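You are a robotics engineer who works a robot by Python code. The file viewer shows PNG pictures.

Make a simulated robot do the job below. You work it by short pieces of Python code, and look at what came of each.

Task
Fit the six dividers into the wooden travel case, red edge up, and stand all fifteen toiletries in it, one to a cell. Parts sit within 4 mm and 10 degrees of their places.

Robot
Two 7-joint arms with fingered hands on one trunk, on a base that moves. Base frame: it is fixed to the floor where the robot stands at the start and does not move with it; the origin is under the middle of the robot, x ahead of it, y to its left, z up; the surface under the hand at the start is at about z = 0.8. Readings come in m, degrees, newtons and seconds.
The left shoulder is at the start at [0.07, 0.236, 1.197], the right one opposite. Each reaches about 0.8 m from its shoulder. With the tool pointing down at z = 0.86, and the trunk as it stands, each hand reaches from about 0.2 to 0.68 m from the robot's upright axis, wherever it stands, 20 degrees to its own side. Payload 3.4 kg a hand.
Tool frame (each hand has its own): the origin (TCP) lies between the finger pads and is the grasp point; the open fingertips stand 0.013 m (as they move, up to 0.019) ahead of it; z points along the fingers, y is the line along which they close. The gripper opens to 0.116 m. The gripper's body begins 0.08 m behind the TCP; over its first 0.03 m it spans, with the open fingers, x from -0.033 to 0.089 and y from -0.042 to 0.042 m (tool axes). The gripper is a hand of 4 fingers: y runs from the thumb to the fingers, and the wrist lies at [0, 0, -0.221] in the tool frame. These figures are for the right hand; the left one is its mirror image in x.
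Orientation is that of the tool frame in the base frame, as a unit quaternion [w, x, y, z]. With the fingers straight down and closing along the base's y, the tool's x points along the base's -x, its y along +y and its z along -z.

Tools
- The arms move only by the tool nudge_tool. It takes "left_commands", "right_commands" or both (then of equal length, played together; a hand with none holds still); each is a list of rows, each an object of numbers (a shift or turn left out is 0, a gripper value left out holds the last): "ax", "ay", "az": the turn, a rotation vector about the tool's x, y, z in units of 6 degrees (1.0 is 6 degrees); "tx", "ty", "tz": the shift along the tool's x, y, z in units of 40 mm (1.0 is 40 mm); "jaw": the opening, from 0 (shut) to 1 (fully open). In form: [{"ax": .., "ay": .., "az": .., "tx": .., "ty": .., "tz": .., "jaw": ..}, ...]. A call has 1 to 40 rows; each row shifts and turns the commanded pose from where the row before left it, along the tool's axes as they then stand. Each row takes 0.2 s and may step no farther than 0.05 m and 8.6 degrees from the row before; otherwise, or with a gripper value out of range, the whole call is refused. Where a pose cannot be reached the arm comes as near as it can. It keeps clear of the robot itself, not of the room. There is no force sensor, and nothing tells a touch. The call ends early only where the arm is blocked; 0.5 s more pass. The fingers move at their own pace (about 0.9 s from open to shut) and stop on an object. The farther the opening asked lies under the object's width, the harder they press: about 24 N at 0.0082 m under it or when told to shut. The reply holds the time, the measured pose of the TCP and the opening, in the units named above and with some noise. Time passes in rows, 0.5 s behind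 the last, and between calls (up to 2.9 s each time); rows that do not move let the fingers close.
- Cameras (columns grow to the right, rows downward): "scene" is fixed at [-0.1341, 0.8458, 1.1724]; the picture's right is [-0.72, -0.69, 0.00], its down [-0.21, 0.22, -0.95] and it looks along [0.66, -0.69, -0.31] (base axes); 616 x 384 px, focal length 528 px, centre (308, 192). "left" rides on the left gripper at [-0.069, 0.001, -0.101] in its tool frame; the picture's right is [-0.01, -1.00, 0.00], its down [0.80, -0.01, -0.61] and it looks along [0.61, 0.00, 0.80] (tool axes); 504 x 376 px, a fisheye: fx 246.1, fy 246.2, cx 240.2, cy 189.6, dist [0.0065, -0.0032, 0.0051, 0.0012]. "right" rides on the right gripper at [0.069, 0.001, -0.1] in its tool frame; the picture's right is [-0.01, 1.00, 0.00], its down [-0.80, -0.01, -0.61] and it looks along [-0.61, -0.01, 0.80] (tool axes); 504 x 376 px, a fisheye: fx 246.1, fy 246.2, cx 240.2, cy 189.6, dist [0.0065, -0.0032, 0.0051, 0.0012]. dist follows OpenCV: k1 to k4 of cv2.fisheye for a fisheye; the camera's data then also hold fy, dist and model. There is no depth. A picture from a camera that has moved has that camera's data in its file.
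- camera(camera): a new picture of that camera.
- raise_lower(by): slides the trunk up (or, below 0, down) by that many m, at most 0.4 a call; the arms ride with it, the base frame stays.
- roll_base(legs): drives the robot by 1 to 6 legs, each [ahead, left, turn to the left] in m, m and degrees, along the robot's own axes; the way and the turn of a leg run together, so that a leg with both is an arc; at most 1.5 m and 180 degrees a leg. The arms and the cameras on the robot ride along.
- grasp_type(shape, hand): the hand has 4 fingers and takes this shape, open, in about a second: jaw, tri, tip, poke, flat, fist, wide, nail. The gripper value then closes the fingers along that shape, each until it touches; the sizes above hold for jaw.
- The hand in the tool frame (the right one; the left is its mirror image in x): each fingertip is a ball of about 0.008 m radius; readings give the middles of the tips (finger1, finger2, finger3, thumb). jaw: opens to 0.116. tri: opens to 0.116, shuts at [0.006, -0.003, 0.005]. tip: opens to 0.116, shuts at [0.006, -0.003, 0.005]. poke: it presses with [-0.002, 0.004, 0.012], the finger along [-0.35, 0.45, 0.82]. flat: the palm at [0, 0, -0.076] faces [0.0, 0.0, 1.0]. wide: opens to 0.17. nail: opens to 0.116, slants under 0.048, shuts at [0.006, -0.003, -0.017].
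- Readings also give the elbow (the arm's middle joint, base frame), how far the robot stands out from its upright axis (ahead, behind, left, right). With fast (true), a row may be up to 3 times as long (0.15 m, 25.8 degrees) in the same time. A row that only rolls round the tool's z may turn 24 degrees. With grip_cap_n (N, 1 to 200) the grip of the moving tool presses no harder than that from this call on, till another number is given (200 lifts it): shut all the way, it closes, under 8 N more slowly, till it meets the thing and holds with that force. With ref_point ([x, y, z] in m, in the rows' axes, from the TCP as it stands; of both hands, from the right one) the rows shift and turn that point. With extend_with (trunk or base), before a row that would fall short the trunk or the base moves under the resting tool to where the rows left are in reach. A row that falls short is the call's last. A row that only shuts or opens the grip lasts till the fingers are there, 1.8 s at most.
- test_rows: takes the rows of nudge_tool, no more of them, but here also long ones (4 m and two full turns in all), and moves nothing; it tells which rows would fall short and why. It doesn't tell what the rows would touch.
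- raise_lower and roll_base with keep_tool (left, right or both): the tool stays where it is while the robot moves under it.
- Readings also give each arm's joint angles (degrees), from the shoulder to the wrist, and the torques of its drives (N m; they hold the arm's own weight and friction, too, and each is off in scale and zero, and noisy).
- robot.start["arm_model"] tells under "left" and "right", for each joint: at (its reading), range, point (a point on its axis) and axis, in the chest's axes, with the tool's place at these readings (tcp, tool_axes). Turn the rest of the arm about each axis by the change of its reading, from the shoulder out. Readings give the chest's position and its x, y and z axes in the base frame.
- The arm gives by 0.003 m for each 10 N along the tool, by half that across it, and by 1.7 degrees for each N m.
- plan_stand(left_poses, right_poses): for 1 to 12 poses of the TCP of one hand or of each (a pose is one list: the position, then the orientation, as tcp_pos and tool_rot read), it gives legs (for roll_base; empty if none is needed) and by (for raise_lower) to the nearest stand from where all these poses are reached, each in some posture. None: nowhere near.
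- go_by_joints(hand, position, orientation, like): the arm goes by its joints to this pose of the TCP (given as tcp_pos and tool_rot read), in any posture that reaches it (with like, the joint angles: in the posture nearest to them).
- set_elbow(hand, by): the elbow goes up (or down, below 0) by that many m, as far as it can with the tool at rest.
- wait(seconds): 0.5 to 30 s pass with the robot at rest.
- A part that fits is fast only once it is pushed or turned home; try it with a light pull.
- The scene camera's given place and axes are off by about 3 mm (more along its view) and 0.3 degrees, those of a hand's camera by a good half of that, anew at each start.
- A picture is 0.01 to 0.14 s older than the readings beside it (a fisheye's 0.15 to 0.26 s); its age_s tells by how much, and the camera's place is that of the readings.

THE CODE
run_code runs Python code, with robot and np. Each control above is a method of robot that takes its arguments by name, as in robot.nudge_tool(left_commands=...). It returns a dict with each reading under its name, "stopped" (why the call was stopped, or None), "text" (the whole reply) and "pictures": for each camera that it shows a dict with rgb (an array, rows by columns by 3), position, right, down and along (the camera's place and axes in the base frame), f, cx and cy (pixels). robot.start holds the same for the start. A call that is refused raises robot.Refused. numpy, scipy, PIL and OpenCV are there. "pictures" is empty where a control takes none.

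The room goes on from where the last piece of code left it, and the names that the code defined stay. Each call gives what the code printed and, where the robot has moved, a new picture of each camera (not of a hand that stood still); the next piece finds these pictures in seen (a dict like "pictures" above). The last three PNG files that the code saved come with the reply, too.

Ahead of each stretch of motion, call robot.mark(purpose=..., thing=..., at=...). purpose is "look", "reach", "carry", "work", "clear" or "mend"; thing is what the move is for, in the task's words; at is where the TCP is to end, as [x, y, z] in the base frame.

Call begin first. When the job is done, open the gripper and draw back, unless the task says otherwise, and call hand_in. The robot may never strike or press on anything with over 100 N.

Request:
begin()

```text
The code runs in /workdir/runs/start0.
time_s: 0.0
left_tcp_pos: [0.331, 0.4003, 1.1054]
left_tool_rot: [-0.001, 0.0, 1.0, -0.001]
left_opening: 0.116
left_shape: jaw
left_fingertips: [[-0.0189, 0.0663, 0.0052], [0.0191, 0.0662, 0.0046], [0.0188, -0.066, 0.0052], [-0.0193, -0.0659, 0.0056]]
left_joint angles: [-43.7, 85.1, 71.7, 121.7, -77.8, 115.3, -59.9]
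left_joint torques: [6.57, 7.13, 3.44, -0.55, -0.03, -0.02, -0.03]
left_elbow: [0.0795, 0.5119, 1.1925]
right_tcp_pos: [0.409, 0.0348, 1.0701]
right_tool_rot: [-0.001, 0.0, 1.0, -0.001]
right_opening: 0.1157
right_shape: jaw
right_fingertips: [[0.0192, 0.0658, 0.0046], [-0.0185, 0.0664, 0.0048], [-0.0188, -0.0666, 0.0046], [0.0187, -0.066, 0.0052]]
right_joint angles: [81.0, 5.9, -63.8, 92.5, 81.2, -115.3, -7.5]
right_joint torques: [16.17, -0.39, 6.02, 0.51, -0.11, 0.05, -0.07]
right_elbow: [0.344, -0.2385, 1.1671]
trunk travel left (down, up): [-0.704, 0.236]
robot x, y, heading: [0.0004, -0.0028, -0.0]
stands out: [0.45, 0.263, 0.576, 0.301]
chest position: [0.0027, 0.0026, 1.1971]
chest axes: [[1.0, 0.0, -0.0022], [0.0, 1.0, -0.0016], [0.0022, 0.0016, 1.0]]
at 0 s; pictures: scene, right, left
```

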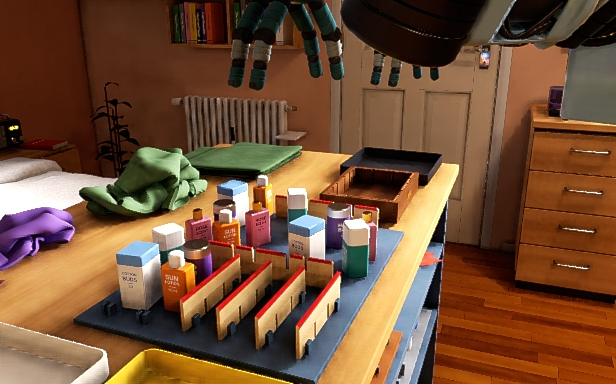

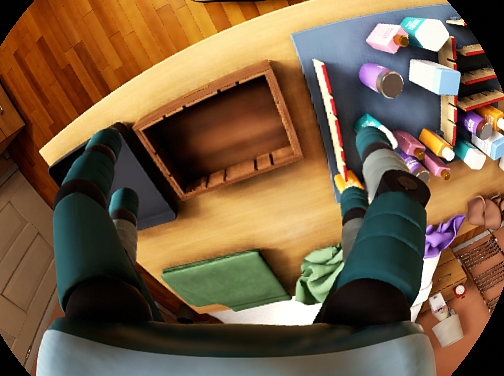

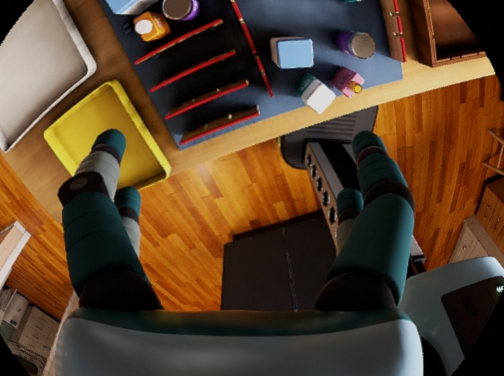

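```python
import numpy as np, cv2
from PIL import Image
S=robot.start
print(S.keys())
for k,v in S['pictures'].items():
    print(k,{a:b for a,b in v.items() if a!='rgb'})
    Image.fromarray(v['rgb']).resize((v['rgb'].shape[1]*3,v['rgb'].shape[0]*3),Image.LANCZOS).save(f's_{k}.png')
print(S['arm_model'])
print(S['text'])
import os; print(os.listdir('.'))
```

```text
dict_keys(['stopped', 'text', 'time_s', 'left_tcp_pos', 'left_tool_rot', 'left_opening', 'left_shape', 'left_fingertips', 'left_joint angles', 'left_joint torques', 'left_elbow', 'right_tcp_pos', 'right_tool_rot', 'right_opening', 'right_shape', 'right_fingertips', 'right_joint angles', 'right_joint torques', 'right_elbow', 'trunk travel left (down, up)', 'robot x, y, heading', 'stands out', 'chest position', 'chest axes', 'pictures', 'arm_model'])
scene {'position': array([-0.1341,  0.8458,  1.1724]), 'right': array([-0.721 , -0.6929,  0.    ]), 'down': array([-0.2135,  0.2222, -0.9513]), 'along': array([ 0.6592, -0.686 , -0.3081]), 'f': 527.5, 'cx': 308.0, 'cy': 192.0, 'age_s': 0.103}
right {'position': array([0.3413, 0.0345, 1.1702]), 'right': array([ 0.0098,  1.    , -0.0015]), 'down': array([ 0.7955, -0.0069,  0.606 ]), 'along': array([ 0.6059, -0.0071, -0.7955]), 'f': 246.1, 'cx': 240.2, 'cy': 189.6, 'fy': 246.2, 'dist': array([ 0.0065, -0.0032,  0.0051,  0.0012]), 'model': 'fisheye', 'age_s': 0.188}
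left {'position': array([0.3986, 0.4019, 1.2069]), 'right': array([ 0.0115, -1.    ,  0.0019]), 'down': array([-0.7939, -0.008 ,  0.608 ]), 'along': array([-0.6079, -0.0085, -0.794 ]), 'f': 246.1, 'cx': 240.2, 'cy': 189.6, 'fy': 246.2, 'dist': array([ 0.0065, -0.0032,  0.0051,  0.0012]), 'model': 'fisheye', 'age_s': 0.195}
{'left': {'at': [-43.74, 85.1, 71.66, 121.66, -77.8, 115.34, -59.91], 'range': [[-66.0, 170.0], [-23.0, 147.0], [-147.0, 147.0], [2.0, 144.0], [-164.0, 164.0], [-115.0, 115.0], [-172.0, 172.0]], 'point': [[0.0673, 0.1672, 0.0005], [0.0673, 0.2341, 0.0006], [0.0625, 0.3159, -0.0043], [0.0765, 0.509, -0.0024], [0.164, 0.4903, 0.0449], [0.325, 0.3965, 0.1336], [0.3252, 0.3966, 0.0786]], 'axis': [[0.0, -1.0, -0.0016], [0.724, 0.0011, -0.6898], [0.0589, -0.9964, 0.0602], [0.4709, -0.0254, -0.8818], [-0.7802, 0.4546, -0.4297], [0.502, 0.8649, 0.0036], [-0.0034, -0.0021, 1.0]], 'slides': [False, False, False, False, False, False, False], 'tcp': [0.3258, 0.397, -0.0879], 'tool_axes': [[-1.0, 0.0007, -0.0034], [0.0007, 1.0, 0.0021], [0.0034, 0.0021, -1.0]]}, 'right': {'at': [81.01, 5.91, -63.84, 92.46, 81.17, -115.25, -7.54], 'range': [[-66.0, 170.0], [-23.0, 147.0], [-147.0, 147.0], [2.0, 144.0], [-164.0, 164.0], [-115.0, 115.0], [-172.0, 172.0]], 'point': [[0.0673, -0.1711, 0.0], [0.0673, -0.238, -0.0001], [0.148, -0.2465, -0.0127], [0.3407, -0.2406, -0.03], [0.3804, -0.1554, 0.0078], [0.4046, 0.0294, 0.0964], [0.4048, 0.0295, 0.0414]], 'axis': [[0.0, -1.0, -0.0016], [-0.154, 0.0016, -0.9881], [0.9828, -0.1028, -0.1534], [0.0934, -0.44, 0.8931], [0.117, 0.8957, 0.429], [0.9913, -0.1313, 0.0036], [0.0039, 0.0021, -1.0]], 'slides': [False, False, False, False, False, False, False], 'tcp': [0.4054, 0.0299, -0.1251], 'tool_axes': [[-1.0, 0.0, -0.0039], [0.0, 1.0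, 0.0021], [0.0039, 0.0021, -1.0]]}}
time_s: 0.0
left_tcp_pos: [0.331, 0.4003, 1.1054]
left_tool_rot: [-0.001, 0.0, 1.0, -0.001]
left_opening: 0.116
left_shape: jaw
left_fingertips: [[-0.0189, 0.0663, 0.0052], [0.0191, 0.0662, 0.0046], [0.0188, -0.066, 0.0052], [-0.0193, -0.0659, 0.0056]]
left_joint angles: [-43.7, 85.1, 71.7, 121.7, -77.8, 115.3, -59.9]
left_joint torques: [6.57, 7.13, 3.44, -0.55, -0.03, -0.02, -0.03]
left_elbow: [0.0795, 0.5119, 1.1925]
right_tcp_pos: [0.409, 0.0348, 1.0701]
right_tool_rot: [-0.001, 0.0, 1.0, -0.001]
right_opening: 0.1157
right_shape: jaw
right_fingertips: [[0.0192, 0.0658, 0.0046], [-0.0185, 0.0664, 0.0048], [-0.0188, -0.0666, 0.0046], [0.0187, -0.066, 0.0052]]
right_joint angles: [81.0, 5.9, -63.8, 92.5, 81.2, -115.3, -7.5]
right_joint torques: [16.17, -0.39, 6.02, 0.51, -0.11, 0.05, -0.07]
right_elbow: [0.344, -0.2385, 1.1671]
trunk travel left (down, up): [-0.704, 0.236]
robot x, y, heading: [0.0004, -0.0028, -0.0]
stands out: [0.45, 0.263, 0.576, 0.301]
chest position: [0.0027, 0.0026, 1.1971]
chest axes: [[1.0, 0.0, -0.0022], [0.0, 1.0, -0.0016], [0.0022, 0.0016, 1.0]]
['now.json', '.link', 's_left.png', '.new', '.mark', '.shown', 's_scene.png', 'printed.txt', 'pics', 's_right.png']
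at 0 s; pictures: s_scene.png, s_right.png, s_left.png
```

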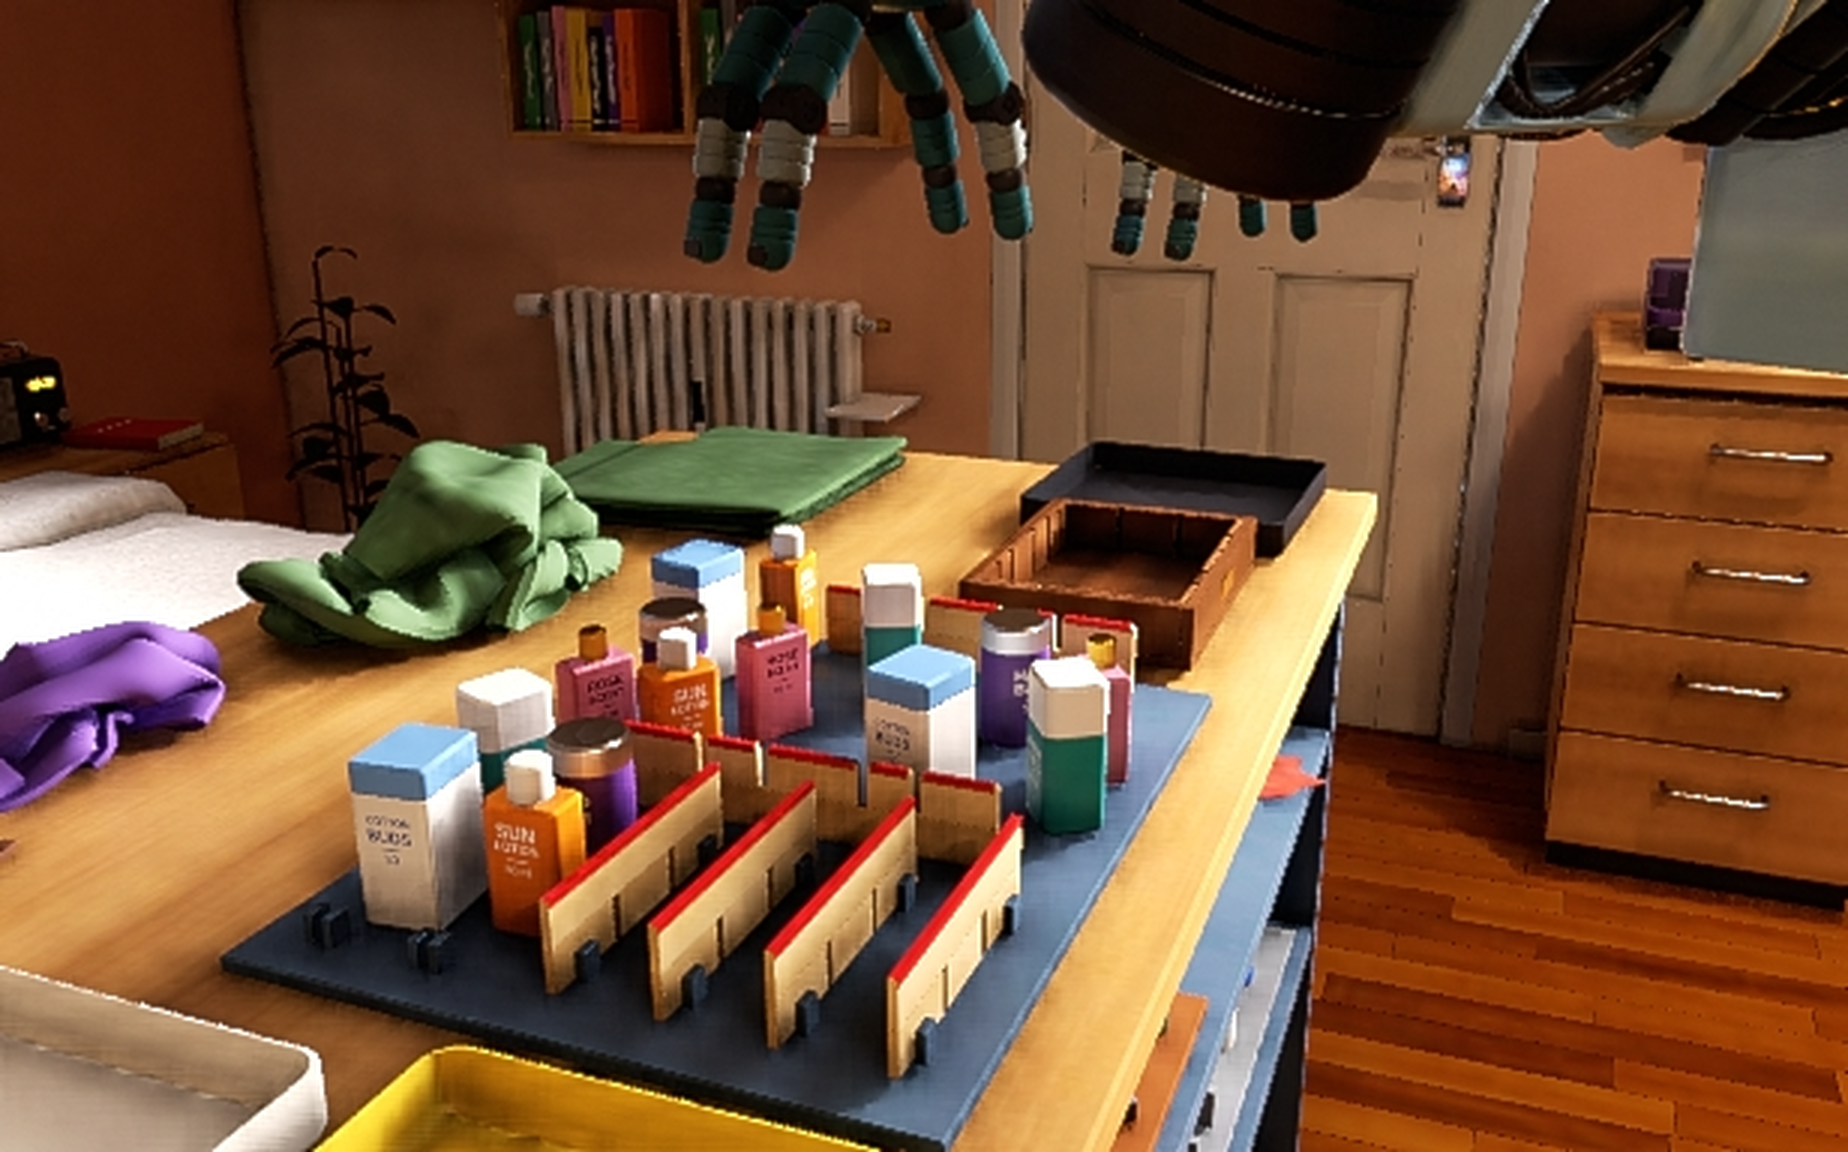

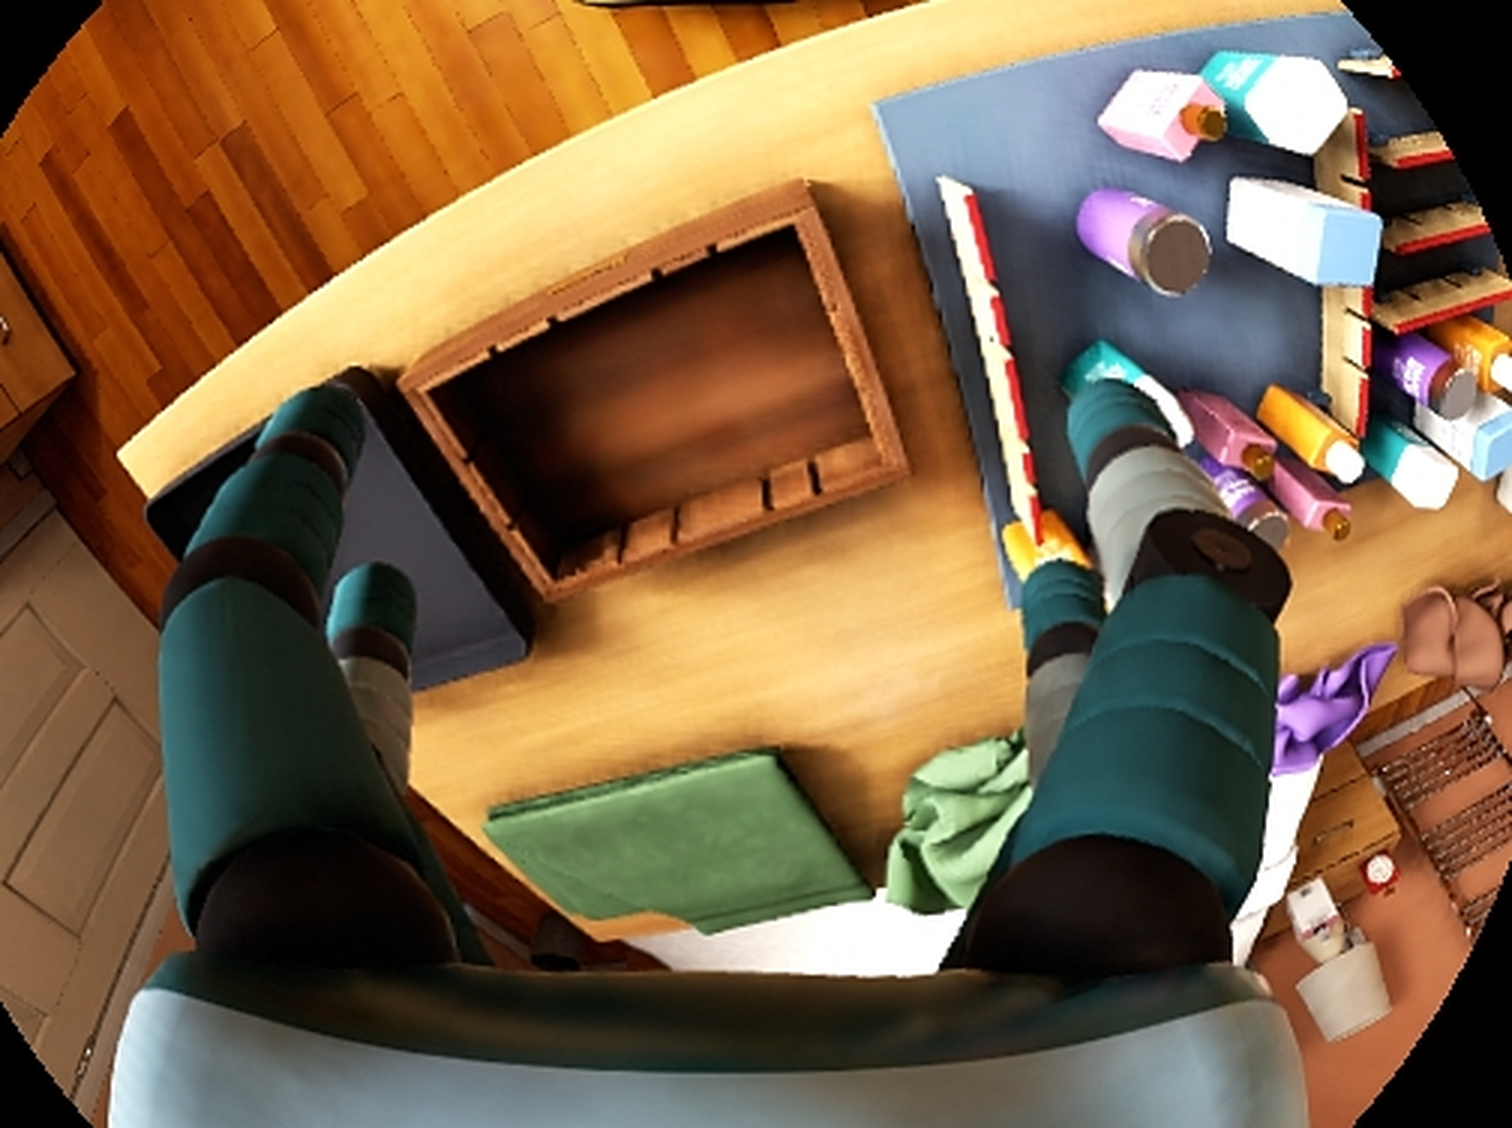

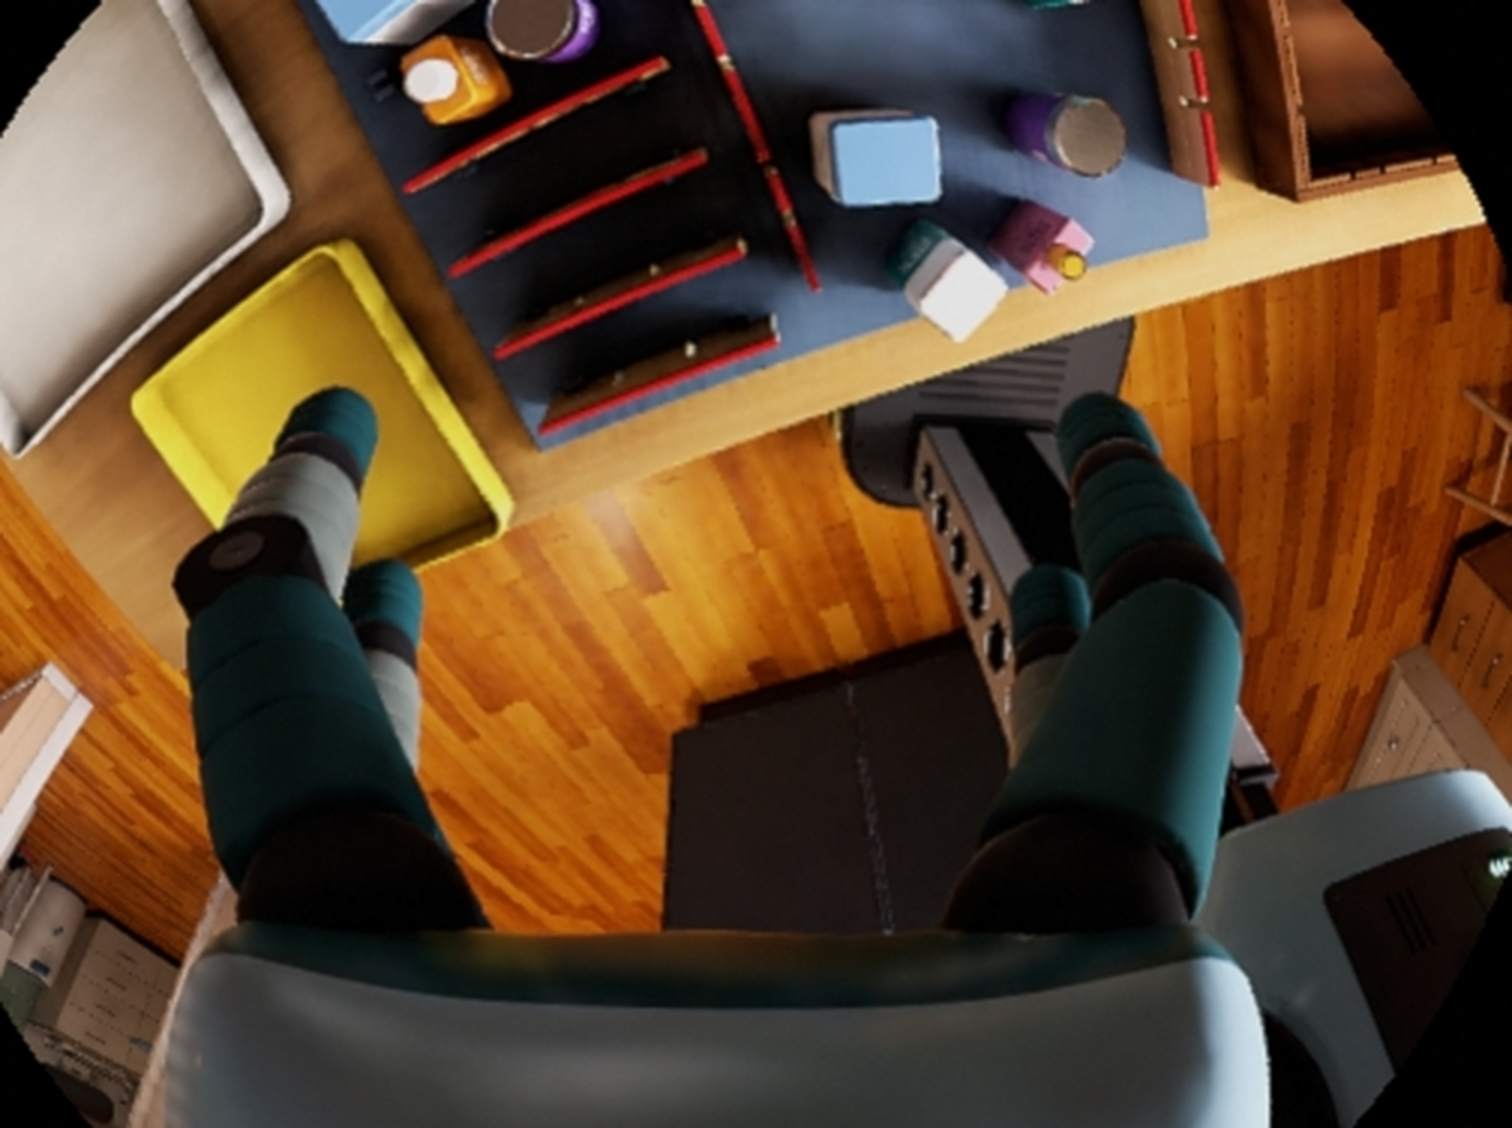

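```python
import numpy as np, cv2, time, pickle
from PIL import Image, ImageDraw
from scipy.spatial.transform import Rotation as Rot
from scipy.optimize import least_squares
np.set_printoptions(precision=4,suppress=True,linewidth=160)
def camR(c):
    R=np.array([c['right'],c['down'],c['along']],float)
    u,s,vt=np.linalg.svd(R); return u@vt
def proj(c,P):
    P=np.asarray(P,float); sh=P.shape[:-1]
    q=(P.reshape(-1,3)-c['position'])@camR(c).T
    if c.get('model')=='fisheye':
        r=np.hypot(q[:,0],q[:,1]); th=np.arctan2(r,q[:,2]); k=c['dist']
        td=th*(1+k[0]*th**2+k[1]*th**4+k[2]*th**6+k[3]*th**8)
        s=td/np.maximum(r,1e-12)
        uv=np.stack([c['f']*q[:,0]*s+c['cx'],c['fy']*q[:,1]*s+c['cy']],1)
    else:
        uv=np.stack([c['f']*q[:,0]/q[:,2]+c['cx'],c['f']*q[:,1]/q[:,2]+c['cy']],1)
    return uv.reshape(sh+(2,))
def ray(c,uv):
    u,v=uv
    if c.get('model')=='fisheye':
        x=(u-c['cx'])/c['f']; y=(v-c['cy'])/c['fy']; td=np.hypot(x,y); k=c['dist']; th=td
        for _ in range(20):
            th=td/(1+k[0]*th**2+k[1]*th**4+k[2]*th**6+k[3]*th**8)
        d=np.array([np.sin(th)*x/max(td,1e-12),np.sin(th)*y/max(td,1e-12),np.cos(th)])
    else:
        d=np.array([(u-c['cx'])/c['f'],(v-c['cy'])/c['f'],1.]); d/=np.linalg.norm(d)
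    return camR(c).T@d
def onz(c,uv,z):
    d=ray(c,uv); return c['position']+d*(z-c['position'][2])/d[2]
def tri(obs):
    A=np.zeros((3,3)); b=np.zeros(3)
    for c,uv in obs:
        d=ray(c,uv); M=np.eye(3)-np.outer(d,d); A+=M; b+=M@c['position']
    P=np.linalg.solve(A,b)
    return P,[np.round(proj(c,P)-np.array(uv),2) for c,uv in obs]
def snap(name,n=6):
    ims=[];ps=[];ax=[]
    for i in range(n):
        r=robot.camera(camera=name); c=r['pictures'][name]
        ims.append(c['rgb'].astype(float)); ps.append(c['position']); ax.append([c['right'],c['down'],c['along']])
    c=dict(c); c['rgb']=np.mean(ims,0).round().astype(np.uint8); c['position']=np.mean(ps,0)
    a=np.mean(ax,0); c['right'],c['down'],c['along']=a
    c['pstd']=np.std(ps,0)
    return c
def crop(c,x0,y0,x1,y1,s,fn,pts=None,lines=None,gamma=1.0,grid=10):
    im=c['rgb']
    if gamma!=1: im=(255*(im/255.)**gamma).astype(np.uint8)
    I=Image.fromarray(im).crop((x0,y0,x1,y1)).resize(((x1-x0)*s,(y1-y0)*s),Image.BICUBIC)
    D=ImageDraw.Draw(I)
    f=lambda p:((p[0]-x0+.5)*s-.5,(p[1]-y0+.5)*s-.5)
    if grid:
        for x in range((x0//grid+1)*grid,x1,grid):
            X=f((x,0))[0]; D.line([(X,0),(X,8)],fill=(255,255,0)); D.text((X-8,9),str(x),fill=(255,255,0))
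        for y in range((y0//grid+1)*grid,y1,grid):
            Y=f((0,y))[1]; D.line([(0,Y),(8,Y)],fill=(255,255,0)); D.text((10,Y-5),str(y),fill=(255,255,0))
    if pts is not None:
        for p in pts:
            X,Y=f(proj(c,p)); D.ellipse([X-2,Y-2,X+2,Y+2],outline=(0,255,0))
    if lines is not None:
        for L in lines:
            L=np.asarray(L)
            for a,b in zip(L[:-1],L[1:]):
                q=proj(c,np.linspace(a,b,8)); D.line([f(p) for p in q],fill=(0,255,0),width=1)
    I.save(fn); return I
def ortho(c,z,x0,x1,y0,y1,res,fn=None,O=(0,0),ang=0,gamma=1.0,grid=0.02,lines=None):
    # image up = +x(frame), image right = -y(frame)
    H=int(round((x1-x0)/res)); W=int(round((y1-y0)/res))
    xs=x1-(np.arange(H)+.5)*res; ys=y1-(np.arange(W)+.5)*res
    X,Y=np.meshgrid(xs,ys,indexing='ij'); ca,sa=np.cos(np.radians(ang)),np.sin(np.radians(ang))
    P=np.stack([O[0]+ca*X-sa*Y,O[1]+sa*X+ca*Y,np.full_like(X,z)],-1)
    uv=proj(c,P).astype(np.float32)
    im=cv2.remap(c['rgb'],uv[...,0],uv[...,1],cv2.INTER_CUBIC)
    if gamma!=1: im=(255*(im/255.)**gamma).astype(np.uint8)
    if fn is None: return im
    I=Image.fromarray(im); D=ImageDraw.Draw(I)
    f=lambda x,y:((y1-y)/res-.5,(x1-x)/res-.5)
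    if grid:
        gx=np.arange(np.ceil(x0/grid),np.floor(x1/grid)+1)*grid; gy=np.arange(np.ceil(y0/grid),np.floor(y1/grid)+1)*grid
        for x in gx: D.text((2,f(x,0)[1]-5),'%d'%round(x*1000),fill=(255,255,0))
        for y in gy: D.text((f(0,y)[0]-8,2),'%d'%round(y*1000),fill=(255,255,0))
        for x in gx:
            for y in gy:
                a,b=f(x,y); D.line([(a-2,b),(a+2,b)],fill=(0,255,255)); D.line([(a,b-2),(a,b+2)],fill=(0,255,255))
    if lines:
        for L in lines: D.line([f(p[0],p[1]) for p in L],fill=(0,255,0))
    I.save(fn); return I
t=time.time()
C0={k:snap(k,8) for k in ['scene','left','right']}
print(time.time()-t)
for k in C0: print(k,C0[k]['position'],C0[k]['pstd'])
r=robot.camera(camera='right'); print(r['text'])
crop(C0['scene'],300,135,450,245,10,'a.png',gamma=0.7)
crop(C0['right'],120,45,320,215,7,'b.png',gamma=0.7)
crop(C0['scene'],100,165,400,375,6,'c.png',gamma=0.8)
```

```text
11.67486047744751
scene [-0.1341  0.8458  1.1724] [0. 0. 0.]
left [0.3986 0.4019 1.2069] [0. 0. 0.]
right [0.3413 0.0345 1.1702] [0. 0. 0.]
taken
at 0 s; pictures: a.png, b.png, c.png
```

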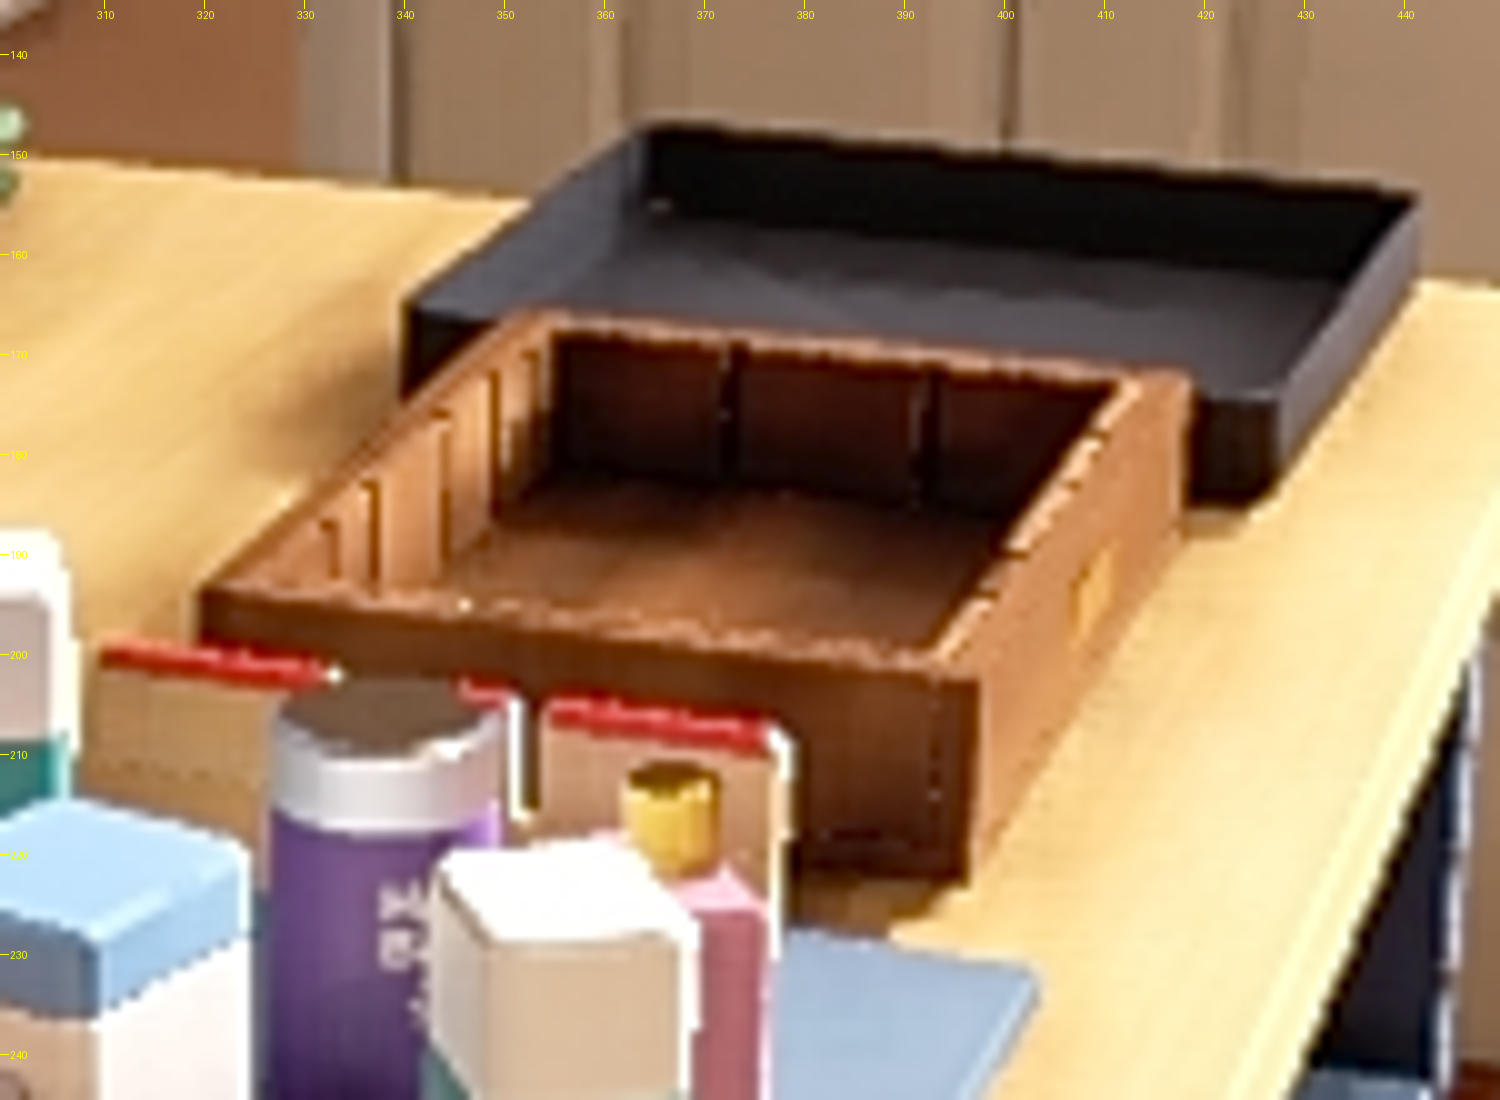

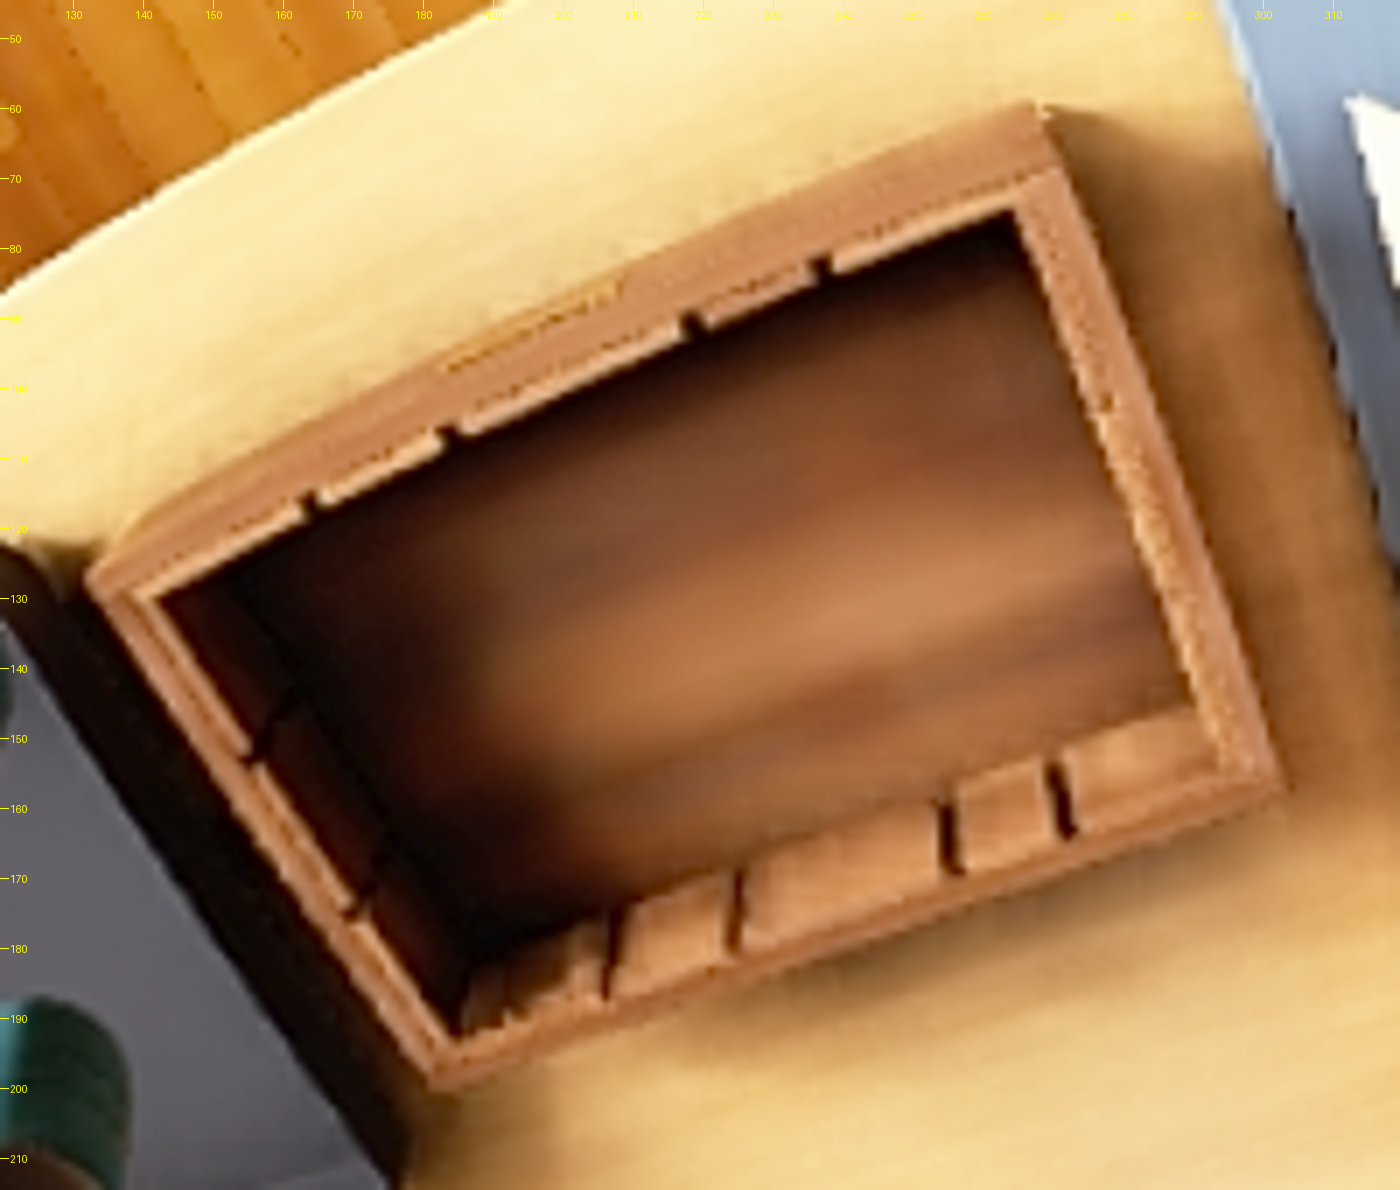

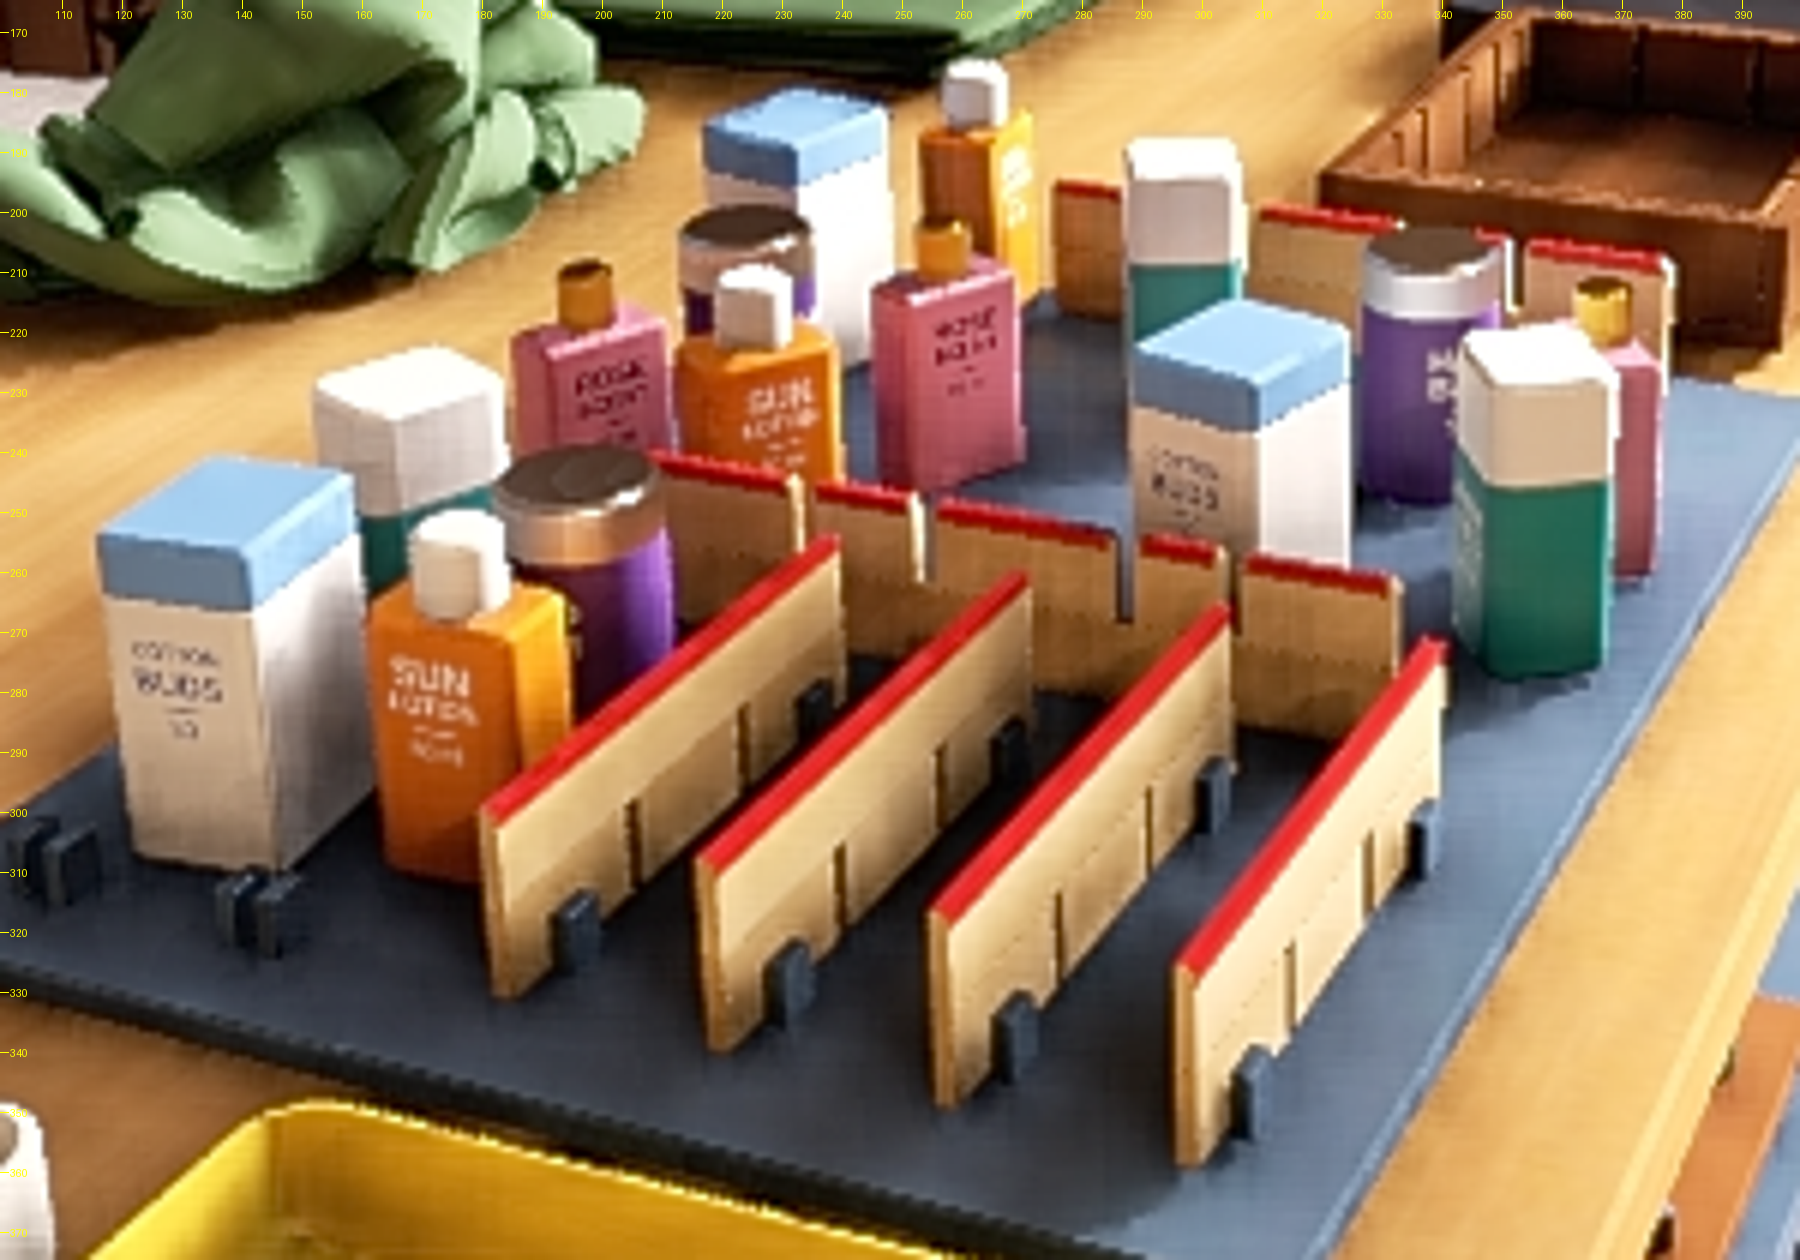

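```python
sc,lc,rc=C0['scene'],C0['left'],C0['right']
for n,a,b in [('farL',(319.5,193.3),(303,157.5)),('nearL',(397.5,202.5),(271.5,68.5)),('nearR',(418.5,172),(131.5,126.5)),('farR',(352.5,165.7),(182.5,200))]:
    print(n,*tri([(sc,a),(rc,b)]))
print('case bottom nearL',*tri([(sc,(396.5,223)),(rc,(267,59))]))
print('mat corner',*tri([(sc,(403,231.5)),(rc,(291.5,34.3)),(lc,(402.5,78.7))]))
print('mat corner2',*tri([(sc,(315.5,378)),(lc,(180,149))]))
crop(rc,285,0,504,200,7,'a.png')
crop(lc,90,0,300,160,8,'b.png',gamma=0.7)
crop(lc,250,0,500,130,7,'c.png',gamma=0.7)
```

```text
farL [0.5237 0.1276 0.8537] [array([0.52, 0.36]), array([0.35, 0.73])]
nearL [0.3878 0.0704 0.855 ] [array([-2.31, -0.62]), array([-1.68, -2.98])]
nearR [ 0.463  -0.1239  0.8581] [array([-0.3 , -0.04]), array([-0.26, -0.35])]
farR [ 0.6004 -0.0655  0.8579] [array([0.03, 0.02]), array([0.02, 0.05])]
case bottom nearL [0.3835 0.0703 0.8146] [array([-0.48, -0.11]), array([-0.32, -0.55])]
mat corner [0.3475 0.1052 0.8143] [array([-1.49,  1.85]), array([0.91, 0.58]), array([2.15, 1.84])]
mat corner2 [0.1873 0.5059 0.8143] [array([-3.95,  0.71]), array([1.76, 1.43])]
at 0 s; pictures: a.png, b.png, c.png
```

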